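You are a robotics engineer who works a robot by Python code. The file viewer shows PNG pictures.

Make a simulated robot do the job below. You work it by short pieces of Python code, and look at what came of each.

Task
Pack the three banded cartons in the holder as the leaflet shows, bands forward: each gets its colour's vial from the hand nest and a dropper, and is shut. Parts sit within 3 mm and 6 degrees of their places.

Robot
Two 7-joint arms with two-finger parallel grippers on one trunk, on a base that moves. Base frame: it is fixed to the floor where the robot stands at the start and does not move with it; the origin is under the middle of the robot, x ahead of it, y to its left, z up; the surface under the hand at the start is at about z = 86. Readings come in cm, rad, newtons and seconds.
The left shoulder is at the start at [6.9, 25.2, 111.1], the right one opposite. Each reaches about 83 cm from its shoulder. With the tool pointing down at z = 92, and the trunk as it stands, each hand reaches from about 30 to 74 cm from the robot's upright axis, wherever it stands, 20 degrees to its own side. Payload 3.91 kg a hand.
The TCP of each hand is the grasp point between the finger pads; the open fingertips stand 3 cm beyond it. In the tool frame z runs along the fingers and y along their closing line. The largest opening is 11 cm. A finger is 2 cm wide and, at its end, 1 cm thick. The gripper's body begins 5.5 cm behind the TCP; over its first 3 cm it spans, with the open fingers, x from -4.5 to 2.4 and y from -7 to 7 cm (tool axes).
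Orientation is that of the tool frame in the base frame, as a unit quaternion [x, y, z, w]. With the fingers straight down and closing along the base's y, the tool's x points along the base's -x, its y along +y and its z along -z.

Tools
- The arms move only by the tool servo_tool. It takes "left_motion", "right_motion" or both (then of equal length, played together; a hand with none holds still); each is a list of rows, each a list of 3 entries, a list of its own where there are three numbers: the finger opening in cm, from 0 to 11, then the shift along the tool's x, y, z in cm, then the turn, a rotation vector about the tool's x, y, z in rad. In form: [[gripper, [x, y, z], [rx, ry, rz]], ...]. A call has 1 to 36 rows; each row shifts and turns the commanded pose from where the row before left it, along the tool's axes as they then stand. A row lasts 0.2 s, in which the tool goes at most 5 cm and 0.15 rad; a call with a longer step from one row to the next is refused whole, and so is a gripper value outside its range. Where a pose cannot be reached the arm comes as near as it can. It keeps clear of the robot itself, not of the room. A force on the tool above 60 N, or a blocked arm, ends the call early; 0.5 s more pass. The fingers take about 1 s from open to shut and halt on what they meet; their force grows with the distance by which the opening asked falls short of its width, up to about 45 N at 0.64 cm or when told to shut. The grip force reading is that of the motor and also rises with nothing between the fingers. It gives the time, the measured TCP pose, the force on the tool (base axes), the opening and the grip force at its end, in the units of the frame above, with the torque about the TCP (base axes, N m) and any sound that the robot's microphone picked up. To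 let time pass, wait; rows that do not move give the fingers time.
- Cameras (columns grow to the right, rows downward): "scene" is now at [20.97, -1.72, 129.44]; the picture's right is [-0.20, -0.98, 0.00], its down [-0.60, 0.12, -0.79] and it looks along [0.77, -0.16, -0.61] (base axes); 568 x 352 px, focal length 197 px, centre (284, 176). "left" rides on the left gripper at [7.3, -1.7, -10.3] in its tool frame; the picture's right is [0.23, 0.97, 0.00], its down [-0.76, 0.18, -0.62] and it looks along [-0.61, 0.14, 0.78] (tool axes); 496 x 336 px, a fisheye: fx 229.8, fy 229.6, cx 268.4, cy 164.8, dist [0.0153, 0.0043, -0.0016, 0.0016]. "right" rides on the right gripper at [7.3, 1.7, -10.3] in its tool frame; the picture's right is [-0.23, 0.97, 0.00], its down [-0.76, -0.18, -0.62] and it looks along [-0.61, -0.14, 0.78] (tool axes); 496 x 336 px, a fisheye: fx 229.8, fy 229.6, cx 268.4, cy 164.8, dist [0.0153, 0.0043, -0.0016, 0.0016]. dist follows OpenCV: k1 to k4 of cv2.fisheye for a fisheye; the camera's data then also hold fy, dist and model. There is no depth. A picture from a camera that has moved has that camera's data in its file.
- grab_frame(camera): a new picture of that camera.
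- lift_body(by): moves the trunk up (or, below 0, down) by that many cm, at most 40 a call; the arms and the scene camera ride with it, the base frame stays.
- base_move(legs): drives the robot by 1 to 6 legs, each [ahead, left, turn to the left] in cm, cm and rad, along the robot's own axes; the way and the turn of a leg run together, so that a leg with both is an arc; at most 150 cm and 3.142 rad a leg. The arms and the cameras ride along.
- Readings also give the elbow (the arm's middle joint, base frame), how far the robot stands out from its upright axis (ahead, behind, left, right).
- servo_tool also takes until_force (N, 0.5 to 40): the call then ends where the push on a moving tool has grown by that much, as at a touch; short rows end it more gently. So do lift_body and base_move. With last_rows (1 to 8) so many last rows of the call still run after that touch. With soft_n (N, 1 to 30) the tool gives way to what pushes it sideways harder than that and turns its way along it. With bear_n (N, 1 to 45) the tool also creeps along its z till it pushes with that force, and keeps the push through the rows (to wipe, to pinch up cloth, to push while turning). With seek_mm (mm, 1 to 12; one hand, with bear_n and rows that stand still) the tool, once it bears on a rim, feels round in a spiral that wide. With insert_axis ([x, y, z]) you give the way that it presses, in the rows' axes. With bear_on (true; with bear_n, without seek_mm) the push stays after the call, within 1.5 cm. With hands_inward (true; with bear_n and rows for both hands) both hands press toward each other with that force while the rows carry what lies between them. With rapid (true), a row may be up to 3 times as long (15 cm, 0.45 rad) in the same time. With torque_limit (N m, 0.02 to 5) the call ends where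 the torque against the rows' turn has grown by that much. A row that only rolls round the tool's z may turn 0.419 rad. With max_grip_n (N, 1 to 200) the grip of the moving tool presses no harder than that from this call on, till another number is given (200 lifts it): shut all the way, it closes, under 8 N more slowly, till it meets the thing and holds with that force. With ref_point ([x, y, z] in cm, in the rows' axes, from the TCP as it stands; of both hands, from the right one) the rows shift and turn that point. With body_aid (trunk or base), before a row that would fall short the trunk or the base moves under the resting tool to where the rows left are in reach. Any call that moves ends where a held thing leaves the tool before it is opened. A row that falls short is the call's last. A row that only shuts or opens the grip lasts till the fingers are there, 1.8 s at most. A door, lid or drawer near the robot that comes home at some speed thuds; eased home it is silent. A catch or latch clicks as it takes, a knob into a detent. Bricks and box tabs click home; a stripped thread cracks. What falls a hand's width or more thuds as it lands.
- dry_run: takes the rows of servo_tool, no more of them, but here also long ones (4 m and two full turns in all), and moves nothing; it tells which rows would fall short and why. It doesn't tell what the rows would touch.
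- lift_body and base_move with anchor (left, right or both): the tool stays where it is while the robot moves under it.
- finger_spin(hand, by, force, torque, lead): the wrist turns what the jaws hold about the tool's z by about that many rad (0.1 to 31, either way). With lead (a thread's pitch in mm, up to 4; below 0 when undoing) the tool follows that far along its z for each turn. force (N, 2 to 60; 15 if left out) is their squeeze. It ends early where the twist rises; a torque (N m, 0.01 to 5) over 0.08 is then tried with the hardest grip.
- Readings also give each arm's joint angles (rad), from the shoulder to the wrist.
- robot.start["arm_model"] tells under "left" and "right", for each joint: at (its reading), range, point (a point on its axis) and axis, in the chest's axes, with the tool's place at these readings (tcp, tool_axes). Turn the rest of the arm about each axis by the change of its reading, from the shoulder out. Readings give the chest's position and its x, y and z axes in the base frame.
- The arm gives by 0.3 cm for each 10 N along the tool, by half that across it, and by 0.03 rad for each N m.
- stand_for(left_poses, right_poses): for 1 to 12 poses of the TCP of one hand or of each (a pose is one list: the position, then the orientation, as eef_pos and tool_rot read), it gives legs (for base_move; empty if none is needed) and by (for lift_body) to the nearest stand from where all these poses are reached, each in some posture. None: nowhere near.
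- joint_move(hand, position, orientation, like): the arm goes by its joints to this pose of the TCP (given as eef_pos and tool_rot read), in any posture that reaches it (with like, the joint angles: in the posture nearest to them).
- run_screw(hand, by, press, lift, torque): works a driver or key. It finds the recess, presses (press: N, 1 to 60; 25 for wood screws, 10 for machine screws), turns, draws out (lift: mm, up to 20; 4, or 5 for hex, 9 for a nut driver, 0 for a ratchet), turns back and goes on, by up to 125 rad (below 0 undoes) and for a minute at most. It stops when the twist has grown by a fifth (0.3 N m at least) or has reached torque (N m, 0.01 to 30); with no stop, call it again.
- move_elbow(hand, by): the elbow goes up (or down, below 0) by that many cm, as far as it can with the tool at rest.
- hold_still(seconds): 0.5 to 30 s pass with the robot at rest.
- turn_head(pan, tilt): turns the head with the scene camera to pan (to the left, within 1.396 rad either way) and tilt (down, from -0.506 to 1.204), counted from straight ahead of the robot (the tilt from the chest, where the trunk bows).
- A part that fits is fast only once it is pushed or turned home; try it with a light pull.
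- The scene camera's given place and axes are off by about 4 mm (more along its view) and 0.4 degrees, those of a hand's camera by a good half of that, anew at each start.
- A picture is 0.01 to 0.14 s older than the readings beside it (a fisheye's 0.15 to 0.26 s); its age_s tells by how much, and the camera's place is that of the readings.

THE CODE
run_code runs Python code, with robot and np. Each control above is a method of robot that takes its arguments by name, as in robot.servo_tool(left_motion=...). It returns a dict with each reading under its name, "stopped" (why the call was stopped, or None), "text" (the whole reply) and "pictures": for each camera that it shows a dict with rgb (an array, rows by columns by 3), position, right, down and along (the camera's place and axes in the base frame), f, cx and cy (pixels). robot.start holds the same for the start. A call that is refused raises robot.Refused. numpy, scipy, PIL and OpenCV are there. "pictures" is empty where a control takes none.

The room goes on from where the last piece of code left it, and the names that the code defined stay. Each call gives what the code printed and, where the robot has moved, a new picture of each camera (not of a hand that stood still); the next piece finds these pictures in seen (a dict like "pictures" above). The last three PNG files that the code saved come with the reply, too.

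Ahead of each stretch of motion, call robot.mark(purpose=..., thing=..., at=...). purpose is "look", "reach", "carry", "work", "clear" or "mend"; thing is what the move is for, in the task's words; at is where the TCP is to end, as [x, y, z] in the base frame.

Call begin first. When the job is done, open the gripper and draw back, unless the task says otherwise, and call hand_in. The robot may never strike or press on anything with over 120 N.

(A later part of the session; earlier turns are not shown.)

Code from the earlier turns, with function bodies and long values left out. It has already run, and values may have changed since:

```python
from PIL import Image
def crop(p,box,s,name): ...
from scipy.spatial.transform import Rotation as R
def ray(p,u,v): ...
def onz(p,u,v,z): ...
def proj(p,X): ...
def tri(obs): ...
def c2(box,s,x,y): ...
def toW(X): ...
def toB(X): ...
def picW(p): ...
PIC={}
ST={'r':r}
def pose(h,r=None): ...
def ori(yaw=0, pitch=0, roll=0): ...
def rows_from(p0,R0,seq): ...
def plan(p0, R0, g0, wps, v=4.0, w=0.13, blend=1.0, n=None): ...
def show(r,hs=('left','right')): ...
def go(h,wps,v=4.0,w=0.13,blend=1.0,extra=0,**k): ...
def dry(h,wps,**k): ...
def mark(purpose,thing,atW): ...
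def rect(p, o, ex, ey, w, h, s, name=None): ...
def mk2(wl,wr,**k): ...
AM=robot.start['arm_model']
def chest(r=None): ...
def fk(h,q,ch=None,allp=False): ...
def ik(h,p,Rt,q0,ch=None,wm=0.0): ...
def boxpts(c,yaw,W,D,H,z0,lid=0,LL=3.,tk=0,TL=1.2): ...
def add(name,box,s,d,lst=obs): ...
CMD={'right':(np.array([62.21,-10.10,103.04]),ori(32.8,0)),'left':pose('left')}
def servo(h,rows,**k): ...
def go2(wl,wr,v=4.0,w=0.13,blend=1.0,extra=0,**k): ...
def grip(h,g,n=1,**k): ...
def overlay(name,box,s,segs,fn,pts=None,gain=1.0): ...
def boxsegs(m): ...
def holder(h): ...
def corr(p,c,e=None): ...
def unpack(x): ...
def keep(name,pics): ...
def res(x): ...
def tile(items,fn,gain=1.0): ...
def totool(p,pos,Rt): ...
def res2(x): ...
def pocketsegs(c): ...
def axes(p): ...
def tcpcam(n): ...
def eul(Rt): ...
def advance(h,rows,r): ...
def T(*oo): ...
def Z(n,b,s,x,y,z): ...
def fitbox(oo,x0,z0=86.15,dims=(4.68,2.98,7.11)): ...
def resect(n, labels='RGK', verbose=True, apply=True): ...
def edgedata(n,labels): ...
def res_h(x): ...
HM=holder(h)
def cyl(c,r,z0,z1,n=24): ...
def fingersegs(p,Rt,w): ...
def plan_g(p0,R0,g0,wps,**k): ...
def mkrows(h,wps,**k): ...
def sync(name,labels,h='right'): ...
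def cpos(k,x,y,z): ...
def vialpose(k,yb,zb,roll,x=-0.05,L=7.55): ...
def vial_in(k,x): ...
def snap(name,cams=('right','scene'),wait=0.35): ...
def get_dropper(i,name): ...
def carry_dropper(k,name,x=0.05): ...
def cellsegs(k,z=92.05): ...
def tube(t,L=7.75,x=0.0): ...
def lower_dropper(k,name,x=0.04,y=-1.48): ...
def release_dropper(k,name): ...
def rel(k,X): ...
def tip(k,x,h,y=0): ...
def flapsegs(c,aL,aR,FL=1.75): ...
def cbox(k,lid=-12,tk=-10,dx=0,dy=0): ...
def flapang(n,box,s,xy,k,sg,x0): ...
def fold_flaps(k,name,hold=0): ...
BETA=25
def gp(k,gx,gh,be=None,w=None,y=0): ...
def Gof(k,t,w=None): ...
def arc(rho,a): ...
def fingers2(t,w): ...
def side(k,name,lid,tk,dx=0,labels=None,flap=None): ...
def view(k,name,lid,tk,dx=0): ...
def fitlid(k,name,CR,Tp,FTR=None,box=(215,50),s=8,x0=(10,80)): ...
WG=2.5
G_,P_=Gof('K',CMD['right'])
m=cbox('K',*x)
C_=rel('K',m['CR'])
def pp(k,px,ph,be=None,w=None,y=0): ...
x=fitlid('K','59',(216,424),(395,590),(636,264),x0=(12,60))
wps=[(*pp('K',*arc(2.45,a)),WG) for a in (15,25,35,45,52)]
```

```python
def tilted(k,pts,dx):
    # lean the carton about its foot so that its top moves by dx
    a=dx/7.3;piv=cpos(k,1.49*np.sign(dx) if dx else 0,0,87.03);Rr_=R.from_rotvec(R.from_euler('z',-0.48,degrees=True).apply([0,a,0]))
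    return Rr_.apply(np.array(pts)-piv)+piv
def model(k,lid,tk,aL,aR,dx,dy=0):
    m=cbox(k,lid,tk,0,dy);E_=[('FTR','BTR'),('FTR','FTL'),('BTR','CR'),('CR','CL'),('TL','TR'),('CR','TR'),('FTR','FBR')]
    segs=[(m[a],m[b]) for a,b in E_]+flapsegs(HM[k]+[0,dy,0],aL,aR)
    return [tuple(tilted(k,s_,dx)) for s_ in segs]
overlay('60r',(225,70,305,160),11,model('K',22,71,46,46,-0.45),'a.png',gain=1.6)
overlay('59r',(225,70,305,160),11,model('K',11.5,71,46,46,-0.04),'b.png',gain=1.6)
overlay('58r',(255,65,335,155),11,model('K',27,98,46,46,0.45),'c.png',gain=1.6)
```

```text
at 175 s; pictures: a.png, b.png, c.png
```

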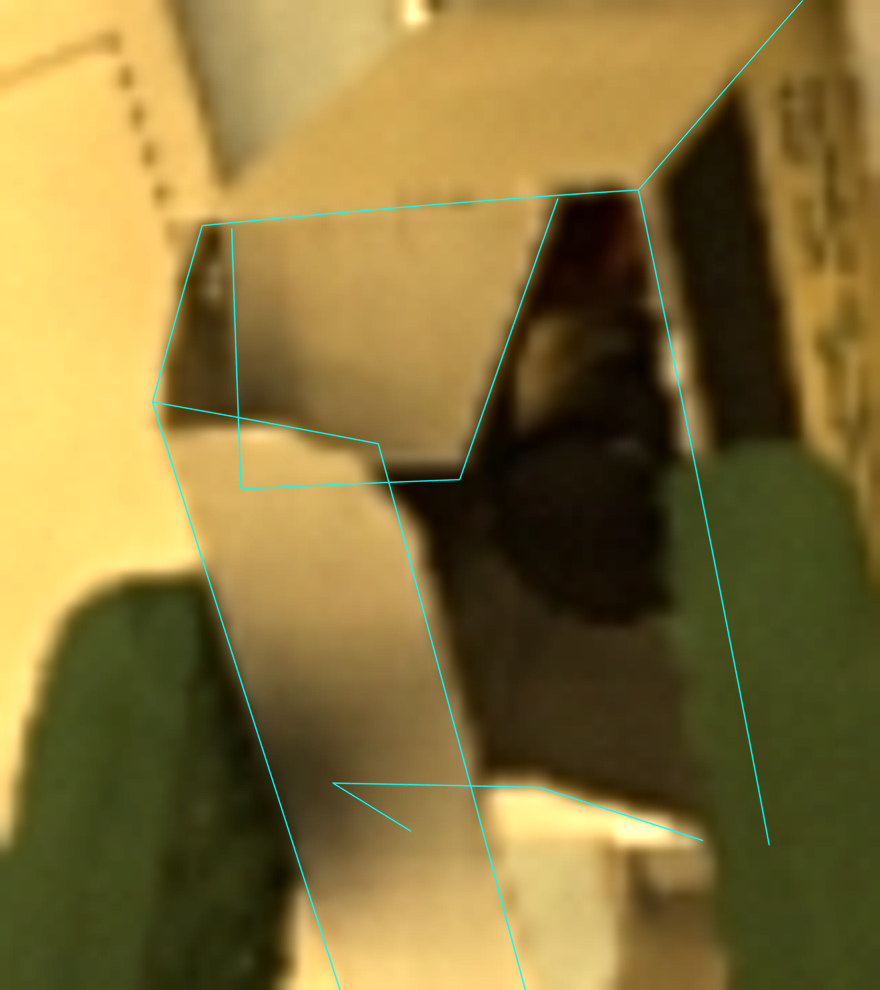

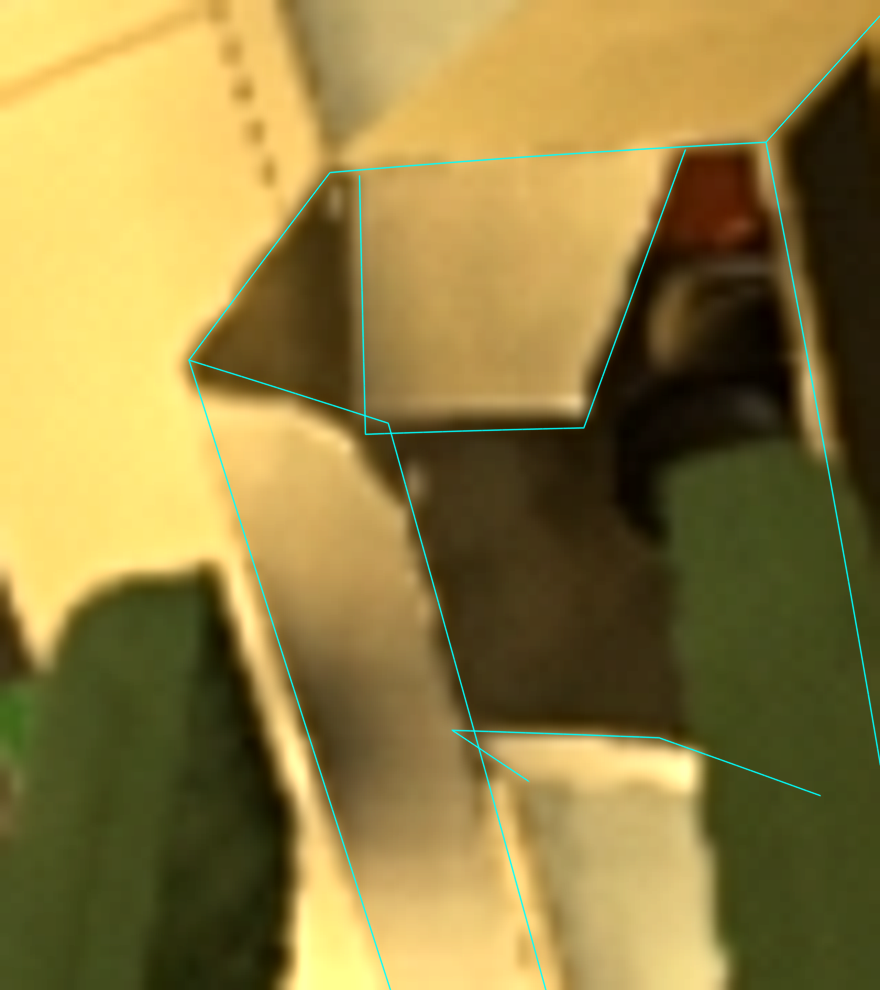

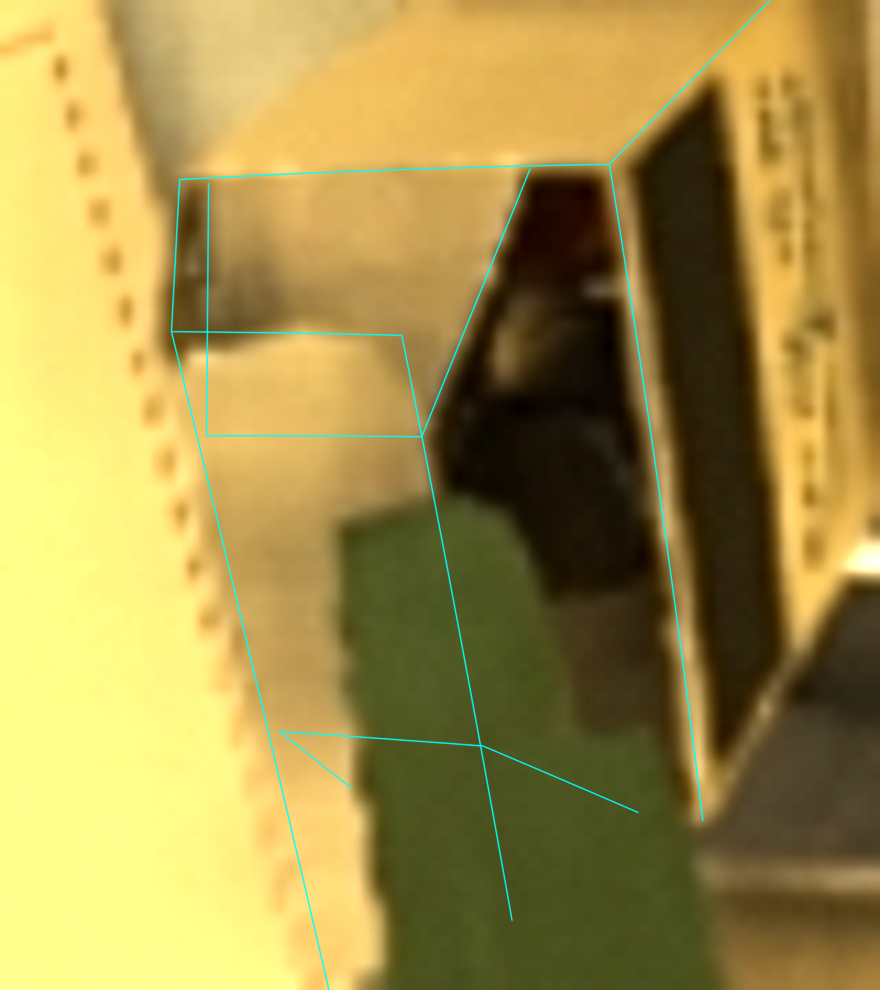

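```python
P0=Gof('K',CMD['right'])[1]
d=np.array([-np.cos(np.radians(35)),-np.sin(np.radians(35))])
wps=[(*pp('K',P0[0]+d[0]*0.7,P0[2]+d[1]*0.7,be=25.4),WG)]
r=go('right',wps,v=0.06,blend=0.2,until_force=4.5,extra=1)
t=side('K','61',30,71,-0.45)
overlay('61r',(225,70,305,160),11,model('K',22,71,46,46,-0.45),'a.png',gain=1.6)
```

```text
t 176.9 stopped: stopped in row 6 (right hand): the force on the tool changed by as much as was asked; the commanded pose now lies on the row's line, as far along as the tool got
right W [53.185  3.061 98.65 ] yaw,roll,pitch [ 89.5 -25.5  -0.2] F [ 2.  -0.8  0.8] w 2.55 gf 1.3 q [2.463, 0.379, -1.737, 2.26, 1.407, -1.471, 0.337]
  > right joints allow a turn about the tool's z of: [2.793, -3.316]
  > stopped in row 6 (right hand): the force on the tool changed by as much as was asked; the commanded pose now lies on the row's line, as far along as the tool got
   tcp(cam) [53.224  3.027 98.741] [ 89.57 -25.52  -0.05] -cmd [0. 0. 0.]
61r n 60 rms 0.12 e [-0.081 -0.029 -0.101 -0.036  0.05   0.046] TCP [53.131  2.998 98.63 ] [ 89.64 -25.47  -0.09]
G,P [-2.267 -0.019  1.123] [ 0.036 -0.014  2.22 ]
at 177 s; pictures: scene, b.png, a.png
```

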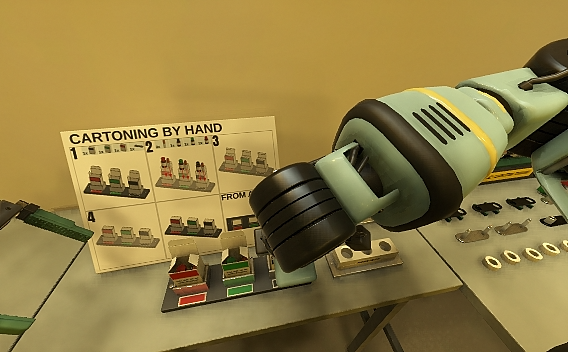

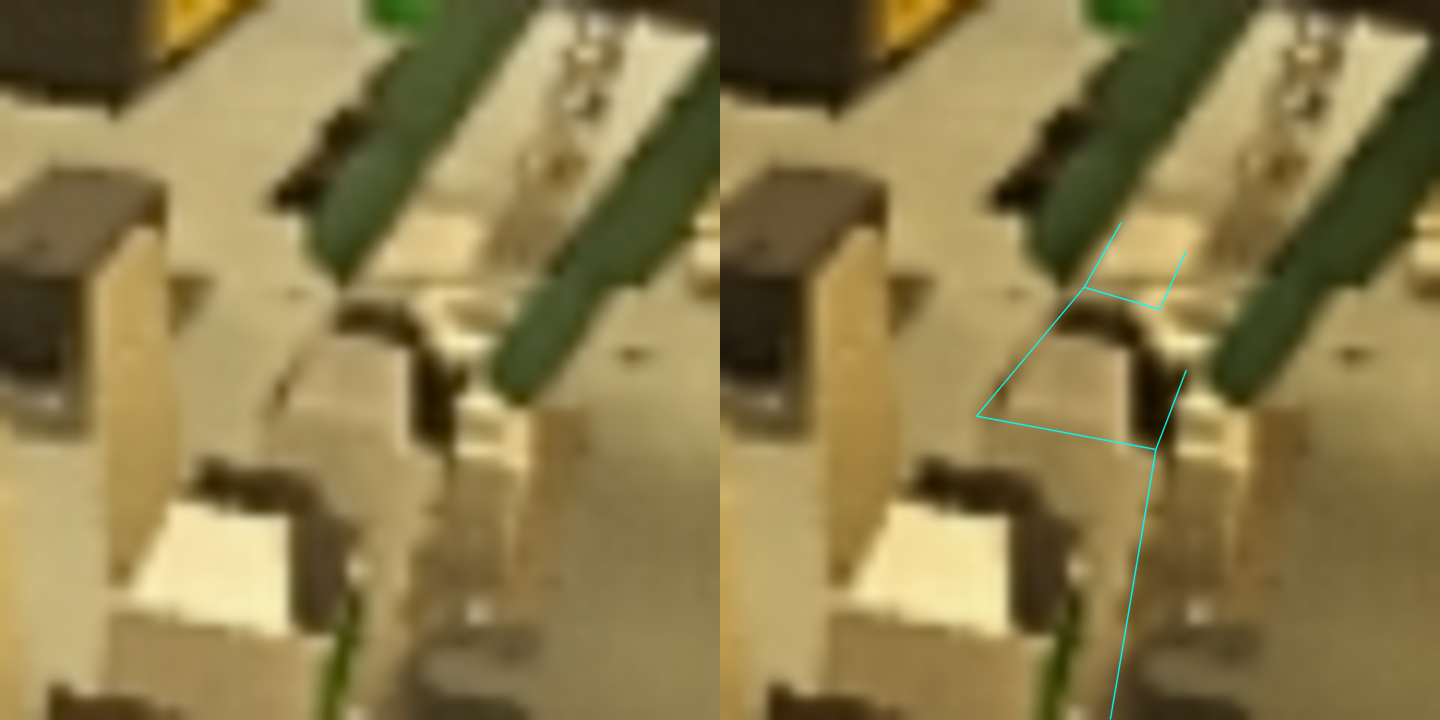

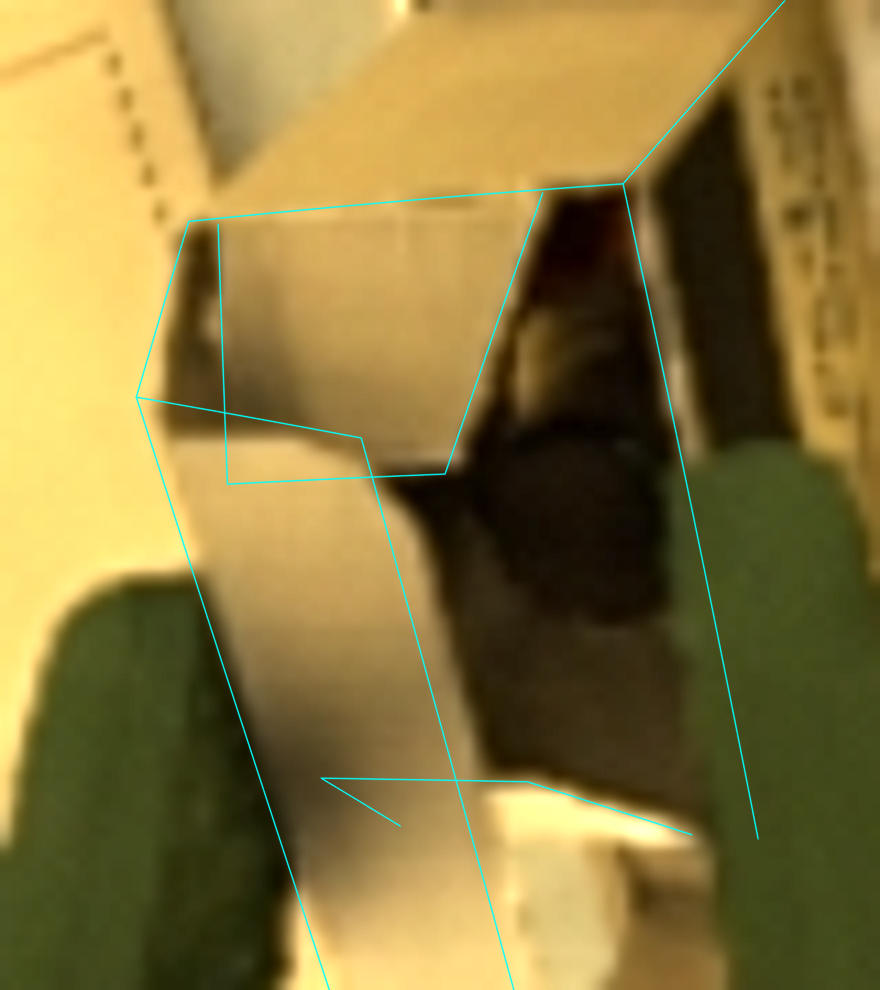

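```python
snap('62',('right','left','scene'))
for c in 'rls':
    Image.fromarray(PIC['62'+c]['rgb']).resize((PIC['62'+c]['rgb'].shape[1]*2,PIC['62'+c]['rgb'].shape[0]*2),Image.BICUBIC).save(f'{c}.png')
print(sorted(PIC.keys()))
```

```text
['0l', '0r', '0s', '10l', '10r', '10s', '11l', '11r', '11s', '12r', '13l', '13r', '14r', '15r', '15s', '16r', '17l', '17r', '18r', '19l', '19r', '19s', '1l', '1r', '1s', '20r', '21r', '22l', '22r', '22s', '23l', '23r', '23s', '24l', '24r', '24s', '25l', '25r', '25s', '26r', '27r', '28r', '29r', '2l', '30r', '31r', '32r', '33r', '34r', '35r', '36r', '37r', '38r', '39l', '39r', '39s', '40r', '40s', '41r', '42r', '43r', '44r', '45r', '46r', '47r', '48r', '49l', '49r', '49s', '4l', '4r', '4s', '50l', '50r', '51r', '52l', '52r', '52s', '53br', '53cr', '53r', '54r', '55r', '56l', '56r', '56s', '57l', '57r', '57s', '58l', '58r', '58s', '59l', '59r', '59s', '5l', '5r', '5s', '60l', '60r', '60s', '61l', '61r', '61s', '62l', '62r', '62s', '6r', '7r', '8l', '8r', '8s', '9l', '9r', '_r']
at 177 s; pictures: r.png, l.png, s.png
```

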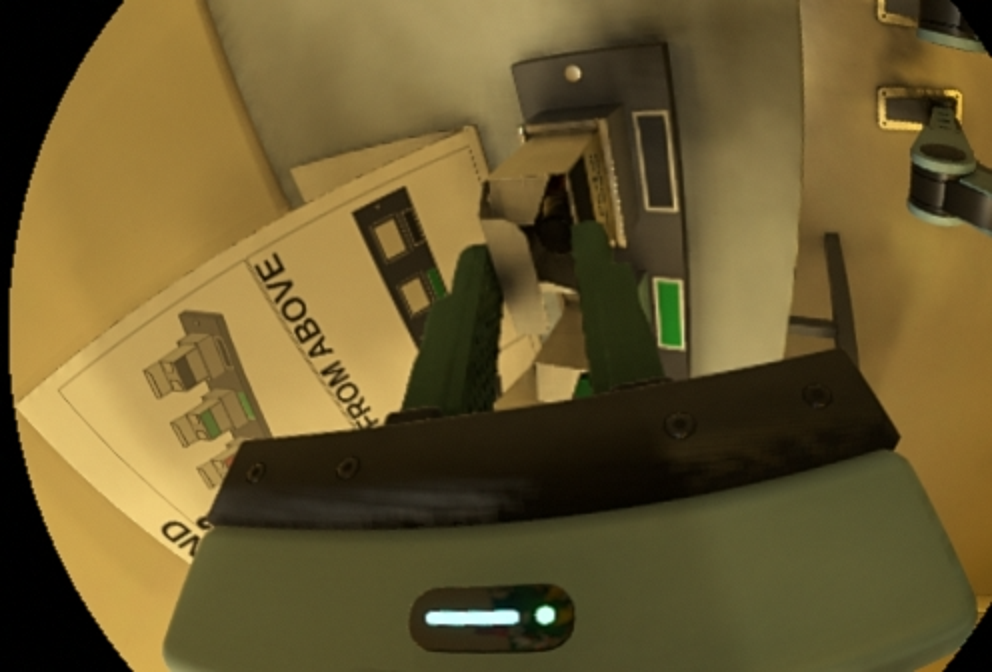

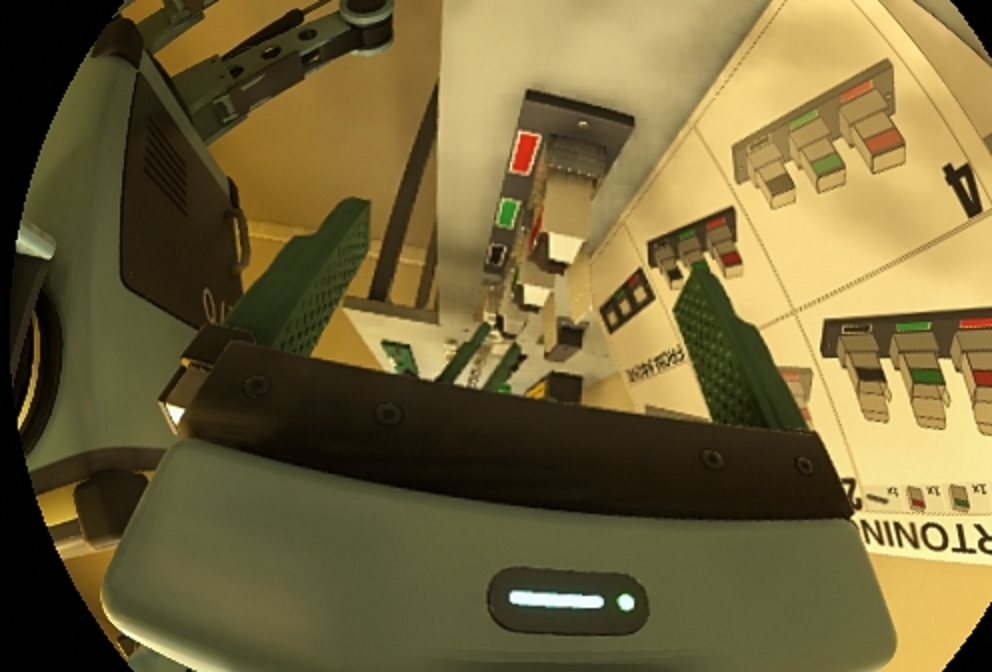

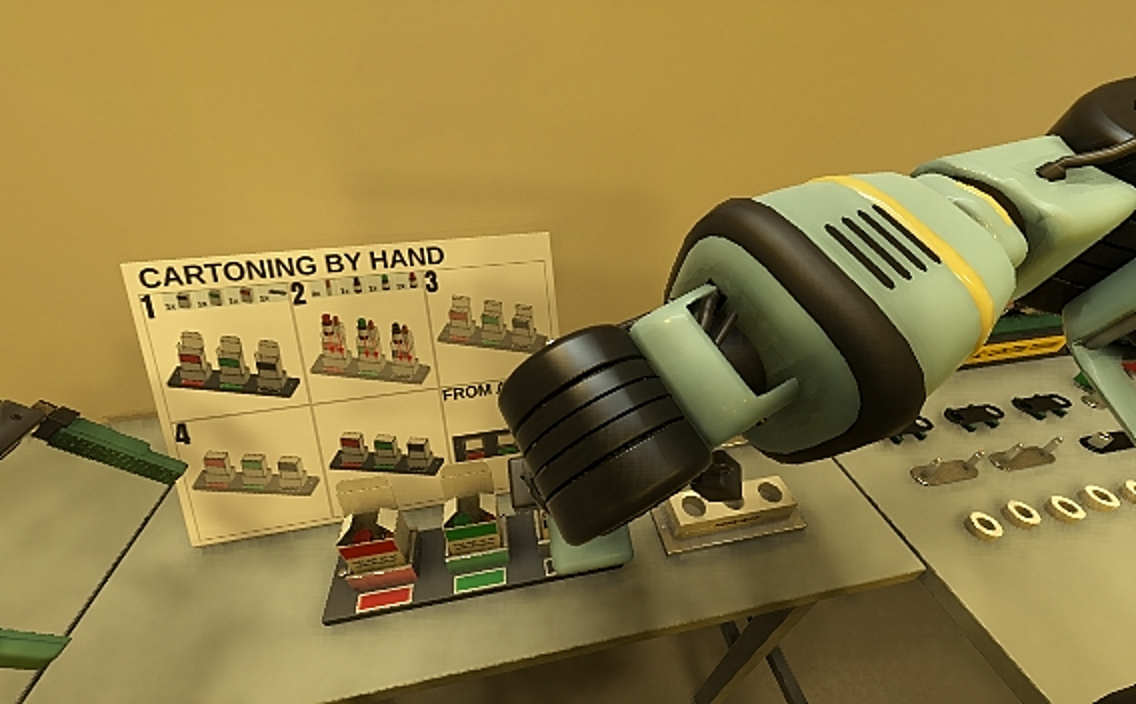

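```python
im=Image.fromarray(PIC['62l']['rgb']).crop((355,20,465,120)).resize((1100,1000),Image.LANCZOS).rotate(180);im.save('a.png')
im=Image.fromarray(PIC['62r']['rgb']).crop((60,140,140,250)).resize((800,1100),Image.LANCZOS).rotate(-90,expand=True);im.save('b.png')
im=Image.fromarray(PIC['62s']['rgb']).crop((160,225,290,320)).resize((1170,855),Image.LANCZOS);im.save('c.png')
```

```text
at 177 s; pictures: a.png, b.png, c.png
```

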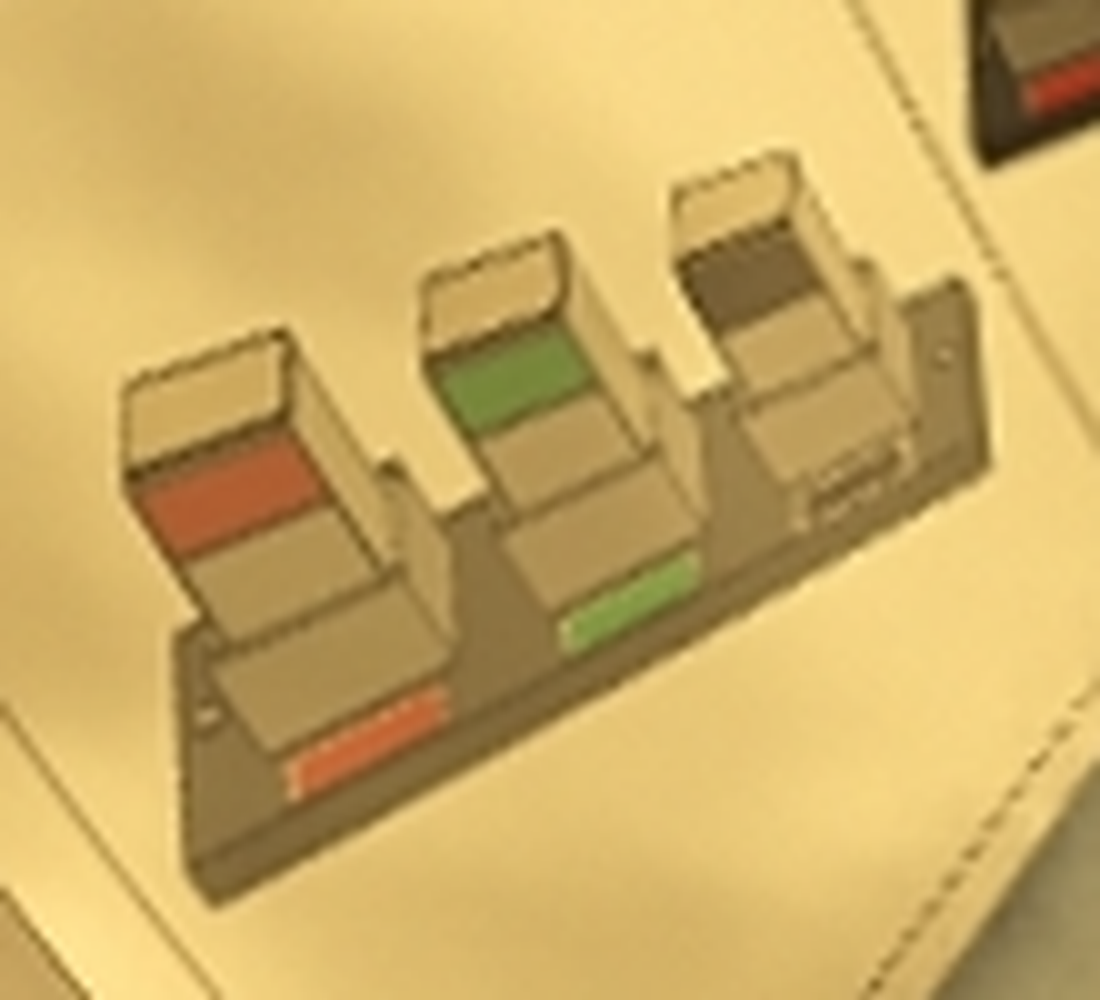

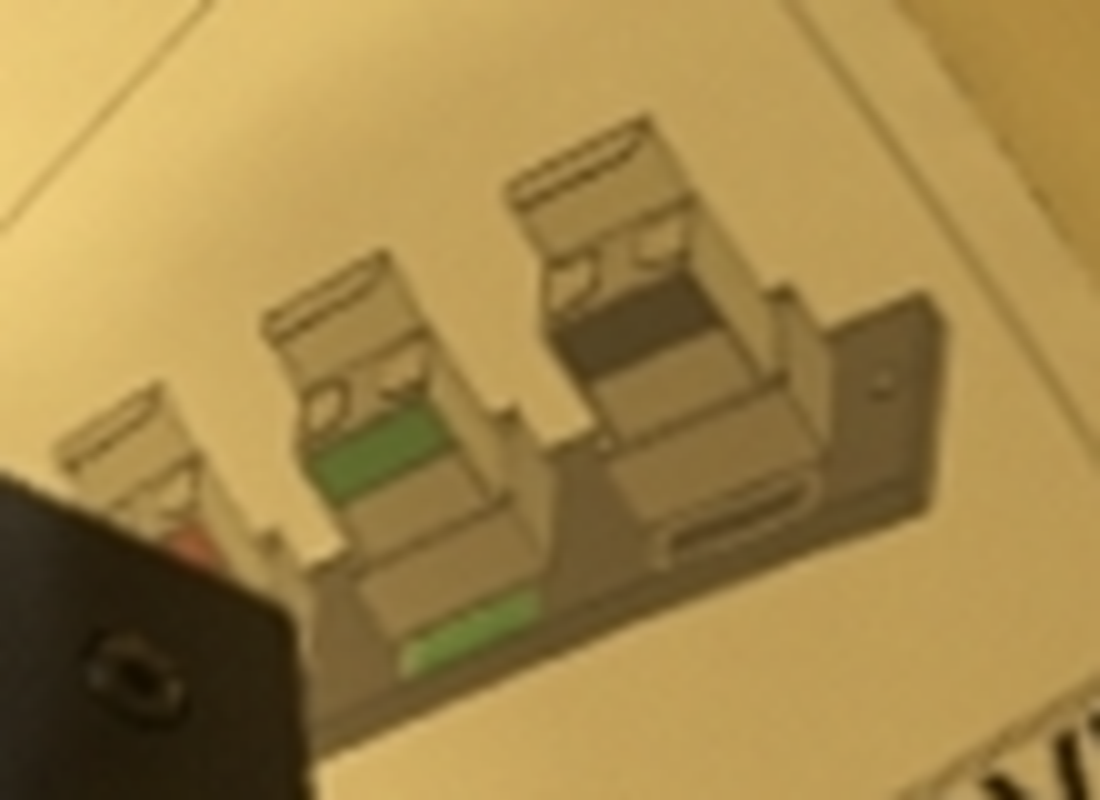

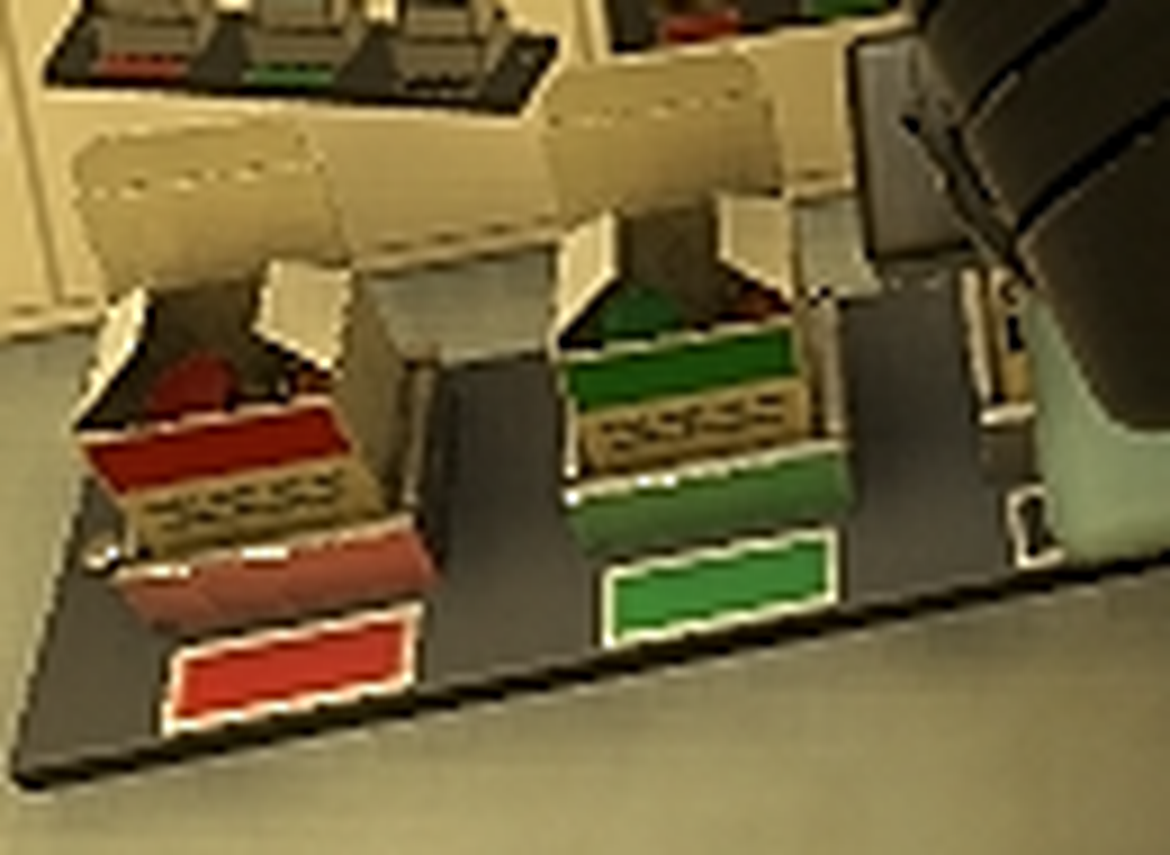

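```python
ch0=chest();print(ch0[0],ch0[1].as_euler('ZYX',degrees=True))
ql=np.array(ST['r']['left_joint angles']);qr=np.array(ST['r']['right_joint angles'])
def hori(gam=88,up=True,yaw=-0.48):
    Rt=ori(yaw,gam,0)
    return Rt*R.from_euler('z',180,degrees=True) if up else Rt
def best(h,p,Rt,ch,q0,n=8):
    rg=np.array(AM[h]['range']);rs=np.random.RandomState(0);out=[]
    for i in range(n):
        q=q0 if i==0 else rg[:,0]+rs.rand(7)*(rg[:,1]-rg[:,0])
        x,e,m=ik(h,p,Rt,q,ch,wm=0.05)
        if e<0.1: out.append((m,x,i))
    return out
for back in (0,10,20,28):
  for dl in (0,):
    ch=(ch0[0]+[-back,dl,0],ch0[1])
    for up in (True,False):
        for k in 'KR':
            Rt=hori(88,up);p=cpos(k,-0.5,0,95.5)-Rt.apply([0,0,3])
            o=best('left',p,Rt,ch,ql,4)
            s=''
            for m,x,i in o[:2]:
                pts=fk('left',x,ch,True)[2]
                s+=f' | seed{i} m{m:.2f} q{x.round(2)} el{pts[3].round(0)} wr{pts[5].round(0)}'
            print(back,dl,up,k,s)
```

```text
[ 17.893   7.954 111.73 ] [ 0.332 29.215  0.   ]
0 0 True K  | seed0 m0.27 q[ 1.03  0.   -1.42  2.14 -1.02 -1.74 -2.13] el[36. 30. 82.] wr[33.  3. 96.] | seed2 m0.37 q[ 0.92 -0.02 -1.35  2.14  2.06  1.63  0.95] el[33. 30. 80.] wr[33.  3. 96.]
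0 0 True R 
0 0 False K  | seed0 m0.37 q[ 0.91 -0.02 -1.35  2.14 -1.08 -1.63  0.95] el[33. 30. 80.] wr[33.  3. 96.] | seed1 m0.25 q[ 0.54 -0.15 -1.13  2.14 -1.26 -1.24  0.78] el[22. 26. 78.] wr[33.  3. 96.]
0 0 False R 
10 0 True K  | seed0 m0.21 q[ 1.51  0.1  -1.56  1.96 -0.55 -1.8  -1.73] el[38. 34. 93.] wr[33.  3. 96.] | seed2 m0.44 q[ 1.15  0.03 -1.25  1.96  2.32  1.55  1.1 ] el[30. 32. 85.] wr[33.  3. 96.]
10 0 True R  | seed0 m0.16 q[ 1.59  0.68 -1.63  2.35 -0.5  -1.66 -1.58] el[34. 52. 98.] wr[33. 21. 96.] | seed2 m0.16 q[ 1.18  0.63 -1.21  2.35  2.53  1.48  1.27] el[28. 51. 89.] wr[33. 21. 96.]
10 0 False K  | seed0 m0.43 q[ 1.13  0.03 -1.24  1.96 -0.83 -1.53  1.09] el[30. 31. 84.] wr[33.  3. 96.] | seed1 m0.27 q[ 0.81 -0.13 -0.98  1.96 -1.02 -1.22  0.85] el[21. 26. 80.] wr[33.  3. 96.]
10 0 False R  | seed0 m0.16 q[ 0.47 -0.02 -0.45  2.35 -0.59 -0.87  0.38] el[11. 31. 77.] wr[33. 21. 96.] | seed1 m0.16 q[ 0.52  0.07 -0.51  2.35 -0.63 -0.93  0.5 ] el[12. 34. 77.] wr[33. 21. 96.]
20 0 True K  | seed0 m0.40 q[ 1.81  0.1  -1.73  1.68 -0.25 -1.6  -1.42] el[ 32.  34. 102.] wr[33.  3. 96.] | seed2 m0.38 q[ 1.2  -0.02 -1.06  1.68  2.39  1.27  1.12] el[22. 30. 86.] wr[33.  3. 96.]
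20 0 True R  | seed0 m0.47 q[ 1.79  0.64 -1.71  2.04 -0.34 -1.43 -1.41] el[ 27.  51. 102.] wr[33. 21. 96.] | seed1 m0.47 q[ 1.07  0.45 -0.86  2.04 -0.53 -1.13 -2.06] el[18. 46. 86.] wr[33. 21. 96.]
20 0 False K  | seed0 m0.44 q[ 1.31  0.03 -1.18  1.68 -0.67 -1.36  1.22] el[24. 32. 88.] wr[33.  3. 96.] | seed1 m0.27 q[ 1.03 -0.13 -0.88  1.68 -0.87 -1.12  0.96] el[18. 27. 83.] wr[33.  3. 96.]
20 0 False R  | seed0 m0.47 q[ 0.96  0.35 -0.72  2.04 -0.55 -1.05  0.93] el[15. 43. 83.] wr[33. 21. 96.] | seed1 m0.46 q[ 0.77  0.06 -0.44  2.04 -0.52 -0.86  0.54] el[11. 34. 79.] wr[33. 21. 96.]
28 0 True K  | seed0 m0.45 q[ 1.87  0.04 -1.74  1.38 -0.19 -1.35 -1.36] el[ 24.  32. 103.] wr[33.  3. 96.] | seed1 m0.29 q[ 1.28 -0.11 -0.92  1.38 -0.75 -1.04 -1.99] el[16. 27. 88.] wr[33.  3. 96.]
28 0 True R  | seed0 m0.77 q[ 1.9   0.55 -1.77  1.75 -0.27 -1.23 -1.31] el[ 21.  48. 105.] wr[33. 21. 96.] | seed1 m0.58 q[ 1.04  0.18 -0.56  1.75 -0.5  -0.84 -2.33] el[10. 38. 84.] wr[33. 21. 96.]
28 0 False K  | seed0 m0.44 q[ 1.6   0.04 -1.38  1.38 -0.45 -1.26  1.5 ] el[21. 32. 96.] wr[33.  3. 96.] | seed1 m0.25 q[ 1.22 -0.15 -0.83  1.38 -0.81 -0.99  1.09] el[14. 26. 87.] wr[33.  3. 96.]
28 0 False R  | seed0 m0.64 q[ 1.08  0.24 -0.64  1.75 -0.5  -0.87  0.9 ] el[11. 39. 85.] wr[33. 21. 96.] | seed1 m0.51 q[ 1.    0.11 -0.49  1.75 -0.5  -0.8   0.71] el[10. 36. 83.] wr[33. 21. 96.]
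at 177 s; pictures: none, as the robot has not moved
```

```python
def longrows(h,wps,start=None):
    p0,R0=start or CMD[h]
    return rows_from(p0,R0,wps)
HO=hori(88,True);CO=ori(89.52,0,0)
def hp(k,x,h,Rt=None,y=0):
    # holder: lower edge of the fingers' end face at (x,h)
    Rt=Rt or HO
    return cpos(k,x,y,94.25+h)-Rt.apply([-1.0,0,3]),Rt
def fp(k,x,h,Rt=None,w=0,y=0):
    # closer: outer edge of the front finger at (x,h)
    Rt=Rt or CO
    return cpos(k,x,y,94.25+h)-Rt.apply([0,w/2+1.12,3]),Rt
print(HO.as_matrix().round(2),CO.as_matrix().round(2))
off=np.array([14,0,10.])
for gap in (2.0,1.0,0.5,0.1):
  for wl in (3.0,):
    L=[(hp('G',-8,0.3)[0]+off+[0,10,4],HO,wl),(hp('G',-4,0.3)[0]+off,HO,wl),(hp('G',-0.6,0.3)[0]+off,HO,wl),(hp('G',-0.6,0.3)[0]+off,HO,wl)]
    Rr=[(fp('G',5,6)[0]+off+[0,-8,0],CO,0),(fp('G',3,1.5)[0]+off,CO,0),(fp('G',3,1.5)[0]+off,CO,0),(fp('G',-0.6+gap,1.5)[0]+off,CO,0)]
    d=robot.dry_run(left_motion=longrows('left',L),right_motion=longrows('right',Rr))
    print(gap,wl,d['text'])
```

```text
[[ 0.03 -0.01  1.  ]
 [-0.   -1.   -0.01]
 [ 1.    0.   -0.03]] [[-0.01 -1.    0.  ]
 [-1.    0.01  0.  ]
 [-0.    0.   -1.  ]]
2.0 3.0 left hand would fall short: row 1, 2 (row 1: joint 4 at its end (1 is at the shoulder); short by 6.1 cm and 0.96 rad; another posture of the arm reaches the last pose; with body_aid the robot looks for a place from which the rows are in reach)
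right hand would fall short: row 2, 3 (row 2: the arm would meet the robot's body; short by 4.5 cm and 0.0 rad; another posture of the arm reaches the last pose; with body_aid the robot looks for a place from which the rows are in reach)
1.0 3.0 left hand would fall short: row 1, 2 (row 1: joint 4 at its end (1 is at the shoulder); short by 6.1 cm and 0.96 rad; another posture of the arm reaches the last pose; with body_aid the robot looks for a place from which the rows are in reach)
right hand would fall short: row 2, 3 (row 2: the arm would meet the robot's body; short by 4.5 cm and 0.0 rad; another posture of the arm reaches the last pose; with body_aid the robot looks for a place from which the rows are in reach)
0.5 3.0 left hand would fall short: row 1, 2 (row 1: joint 4 at its end (1 is at the shoulder); short by 6.1 cm and 0.96 rad; another posture of the arm reaches the last pose; with body_aid the robot looks for a place from which the rows are in reach)
right hand would fall short: row 2, 3 (row 2: the arm would meet the robot's body; short by 4.5 cm and 0.0 rad; another posture of the arm reaches the last pose; with body_aid the robot looks for a place from which the rows are in reach)
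0.1 3.0 left hand would fall short: row 1, 2 (row 1: joint 4 at its end (1 is at the shoulder); short by 6.1 cm and 0.96 rad; another posture of the arm reaches the last pose; with body_aid the robot looks for a place from which the rows are in reach)
right hand would fall short: row 2, 3 (row 2: the arm would meet the robot's body; short by 4.5 cm and 0.0 rad; another posture of the arm reaches the last pose; with body_aid the robot looks for a place from which the rows are in reach)
at 177 s; pictures: scene
```

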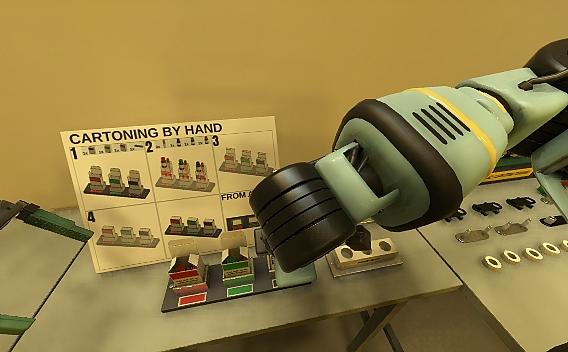

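```python
off=np.array([18,0,8.])
pL,RL=CMD['left'];pR,RR=CMD['right']
for gap in (3.0,1.0,0.3,-1.5):
  for wl in (3.0,):
    L=[(pL+[12,0,2],RL,wl),(hp('R',-4,0.3)[0]+off+[0,8,0],HO,wl),(hp('G',-4,0.3)[0]+off,HO,wl),(hp('G',-0.6,0.3)[0]+off,HO,wl),(hp('G',-0.6,0.3)[0]+off,HO,wl),(hp('G',-0.6,0.3)[0]+off,HO,wl)]
    a=fp('G',5,6)[0]+off+[0,-18,0]
    Rr=[(pR+[8,-6,4],CO,0),(a,CO,0),(a,CO,0),(a,CO,0),(fp('G',3,1.5)[0]+off,CO,0),(fp('G',-0.6+gap,1.5)[0]+off,CO,0)]
    d=robot.dry_run(left_motion=longrows('left',L),right_motion=longrows('right',Rr))
    print(gap,wl,d['text'])
```

```text
3.0 3.0 right hand would fall short: row 5, 6 (row 5: the arm is stretched; short by 11.7 cm and 0.0 rad; no clear posture reaches the last pose from here; it does with the base 10.0 cm ahead and 0.0 to the left; it does with the tool turned by [-0.157, -0.506, 0.0] rad about the base axes; with body_aid the robot looks for a place from which the rows are in reach)
1.0 3.0 right hand would fall short: row 5, 6 (row 5: the arm is stretched; short by 11.7 cm and 0.0 rad; no clear posture reaches the last pose from here; it does with the base 10.0 cm ahead and 0.0 to the left; it does with the tool turned by [-0.157, -0.506, 0.0] rad about the base axes; with body_aid the robot looks for a place from which the rows are in reach)
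0.3 3.0 right hand would fall short: row 5, 6 (row 5: the arm is stretched; short by 11.7 cm and 0.0 rad; no clear posture reaches the last pose from here; it does with the base 10.0 cm ahead and 0.0 to the left; it does with the tool turned by [-0.087, -0.244, 0.0] rad about the base axes; with body_aid the robot looks for a place from which the rows are in reach)
-1.5 3.0 right hand would fall short: row 5, 6 (row 5: the arm is stretched; short by 11.7 cm and 0.0 rad; another posture of the arm reaches the last pose; with body_aid the robot looks for a place from which the rows are in reach)
at 177 s; pictures: scene
```

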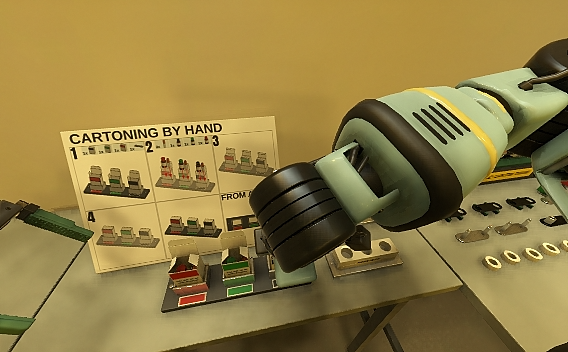

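```python
off=np.array([11,-10,4.])
for gap in (3.0,1.0,0.3,-1.5):
  for wl in (3.0,):
    L=[(pL+[12,0,2],RL,wl),(hp('R',-4,0.3)[0]+off+[6,12,0],HO,wl),(hp('G',-4,0.3)[0]+off,HO,wl),(hp('G',-0.6,0.3)[0]+off,HO,wl),(hp('G',-0.6,0.3)[0]+off,HO,wl),(hp('G',-0.6,0.3)[0]+off,HO,wl)]
    a=fp('G',5,6)[0]+off+[0,-18,0]
    Rr=[(pR+[8,-6,4],CO,0),(a,CO,0),(a,CO,0),(a,CO,0),(fp('G',3,1.5)[0]+off,CO,0),(fp('G',-0.6+gap,1.5)[0]+off,CO,0)]
    d=robot.dry_run(left_motion=longrows('left',L),right_motion=longrows('right',Rr))
    print(gap,wl,d['text'])
qs={'left':np.array([1.8,0.3,-1.7,1.8,-0.3,-1.5,-1.4]),'right':qr}
for back in (8,12,16,20):
  for dl in (4,9,14):
    ch=(ch0[0]+[-back,dl,0],ch0[1]);s=''
    for k in 'KGR':
        x,e,m=ik('left',*hp(k,-2,0.3),qs['left'],ch,wm=0.05);s+=f' {k}: L m{m:.2f} e{e:.1f} q4 {x[3]:.2f}'
        x,e,m=ik('right',*fp(k,1.5,3),qs['right'],ch,wm=0.05);s+=f' R m{m:.2f} e{e:.1f} q4 {x[3]:.2f} q6 {x[5]:.2f}|'
    print(back,dl,s)
```

```text
3.0 3.0 every row is in reach
1.0 3.0 every row is in reach
0.3 3.0 every row is in reach
-1.5 3.0 every row is in reach
8 4  K: L m0.33 e0.0 q4 1.91 R m0.45 e0.0 q4 1.55 q6 -1.56| G: L m0.24 e0.0 q4 2.17 R m0.45 e0.0 q4 1.36 q6 -1.56| R: L m0.14 e0.0 q4 2.38 R m0.28 e0.0 q4 1.05 q6 -1.59|
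8 9  K: L m0.20 e0.0 q4 1.73 R m0.44 e0.0 q4 1.62 q6 -1.57| G: L m0.23 e0.0 q4 2.03 R m0.45 e0.0 q4 1.48 q6 -1.56| R: L m0.23 e0.0 q4 2.27 R m0.44 e0.0 q4 1.24 q6 -1.57|
8 14  K: L m0.06 e0.0 q4 1.52 R m0.43 e0.0 q4 1.66 q6 -1.58| G: L m0.30 e0.0 q4 1.87 R m0.45 e0.0 q4 1.57 q6 -1.56| R: L m0.24 e0.0 q4 2.14 R m0.45 e0.0 q4 1.38 q6 -1.56|
12 4  K: L m0.35 e0.0 q4 1.82 R m0.43 e0.0 q4 1.36 q6 -1.57| G: L m0.27 e0.0 q4 2.08 R m0.43 e0.0 q4 1.15 q6 -1.58| R: L m0.24 e0.0 q4 2.27 R m0.19 e0.0 q4 0.77 q6 -1.63|
12 9  K: L m0.22 e0.0 q4 1.64 R m0.43 e0.0 q4 1.43 q6 -1.58| G: L m0.26 e0.0 q4 1.94 R m0.43 e0.0 q4 1.28 q6 -1.57| R: L m0.29 e0.0 q4 2.17 R m0.37 e0.0 q4 1.01 q6 -1.60|
12 14  K: L m0.08 e0.0 q4 1.44 R m0.42 e0.0 q4 1.47 q6 -1.58| G: L m0.33 e0.0 q4 1.78 R m0.43 e0.0 q4 1.37 q6 -1.57| R: L m0.24 e0.0 q4 2.05 R m0.43 e0.0 q4 1.17 q6 -1.58|
16 4  K: L m0.38 e0.0 q4 1.72 R m0.41 e0.0 q4 1.12 q6 -1.59| G: L m0.32 e0.0 q4 1.97 R m0.39 e0.0 q4 0.87 q6 -1.61| R: L m0.35 e0.0 q4 2.16 R m0.00 e0.6 q4 0.31 q6 -1.68|
16 9  K: L m0.24 e0.0 q4 1.54 R m0.42 e0.0 q4 1.20 q6 -1.59| G: L m0.39 e0.0 q4 1.84 R m0.41 e0.0 q4 1.03 q6 -1.60| R: L m0.40 e0.0 q4 2.06 R m0.24 e0.0 q4 0.67 q6 -1.64|
16 14  K: L m0.08 e0.0 q4 1.33 R m0.41 e0.0 q4 1.25 q6 -1.59| G: L m0.35 e0.0 q4 1.68 R m0.42 e0.0 q4 1.14 q6 -1.59| R: L m0.39 e0.0 q4 1.95 R m0.40 e0.0 q4 0.90 q6 -1.61|
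20 4  K: L m0.39 e0.0 q4 1.60 R m0.38 e0.0 q4 0.81 q6 -1.63| G: L m0.45 e0.0 q4 1.86 R m0.14 e0.0 q4 0.28 q6 -1.69| R: L m0.48 e0.0 q4 2.04 R m0.00 e3.4 q4 0.24 q6 -1.63|
20 9  K: L m0.24 e0.0 q4 1.42 R m0.39 e0.0 q4 0.92 q6 -1.62| G: L m0.44 e0.0 q4 1.72 R m0.37 e0.0 q4 0.67 q6 -1.64| R: L m0.46 e0.0 q4 1.94 R m0.04 e1.4 q4 0.19 q6 -1.68|
20 14  K: L m0.07 e0.0 q4 1.19 R m0.39 e0.0 q4 0.98 q6 -1.62| G: L m0.36 e0.0 q4 1.56 R m0.38 e0.0 q4 0.83 q6 -1.62| R: L m0.45 e0.0 q4 1.83 R m0.21 e0.0 q4 0.40 q6 -1.67|
at 177 s; pictures: scene
```

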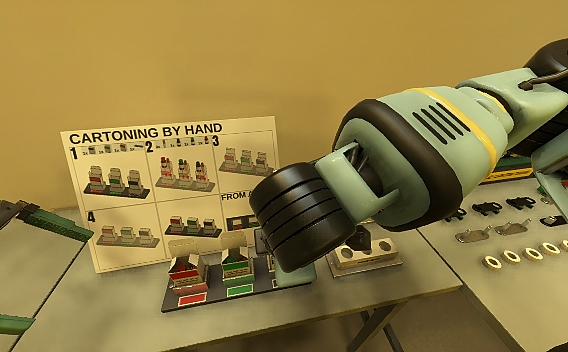

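```python
def big(n,fn,s=2,gain=1.3):
    a=np.array(Image.fromarray(PIC[n]['rgb']).resize((PIC[n]['rgb'].shape[1]*s,PIC[n]['rgb'].shape[0]*s),Image.BICUBIC)).astype(float)
    Image.fromarray((255*(a/255)**(1/gain)).astype(np.uint8)).save(fn)
big('0s','a.png');big('0l','b.png');big('56l','c.png')
print(PIC['0l']['position'],PIC['0l']['along'])
```

```text
[ 35.862   4.7   131.976] [ 0.537  0.315 -0.783]
at 177 s; pictures: a.png, b.png, c.png
```

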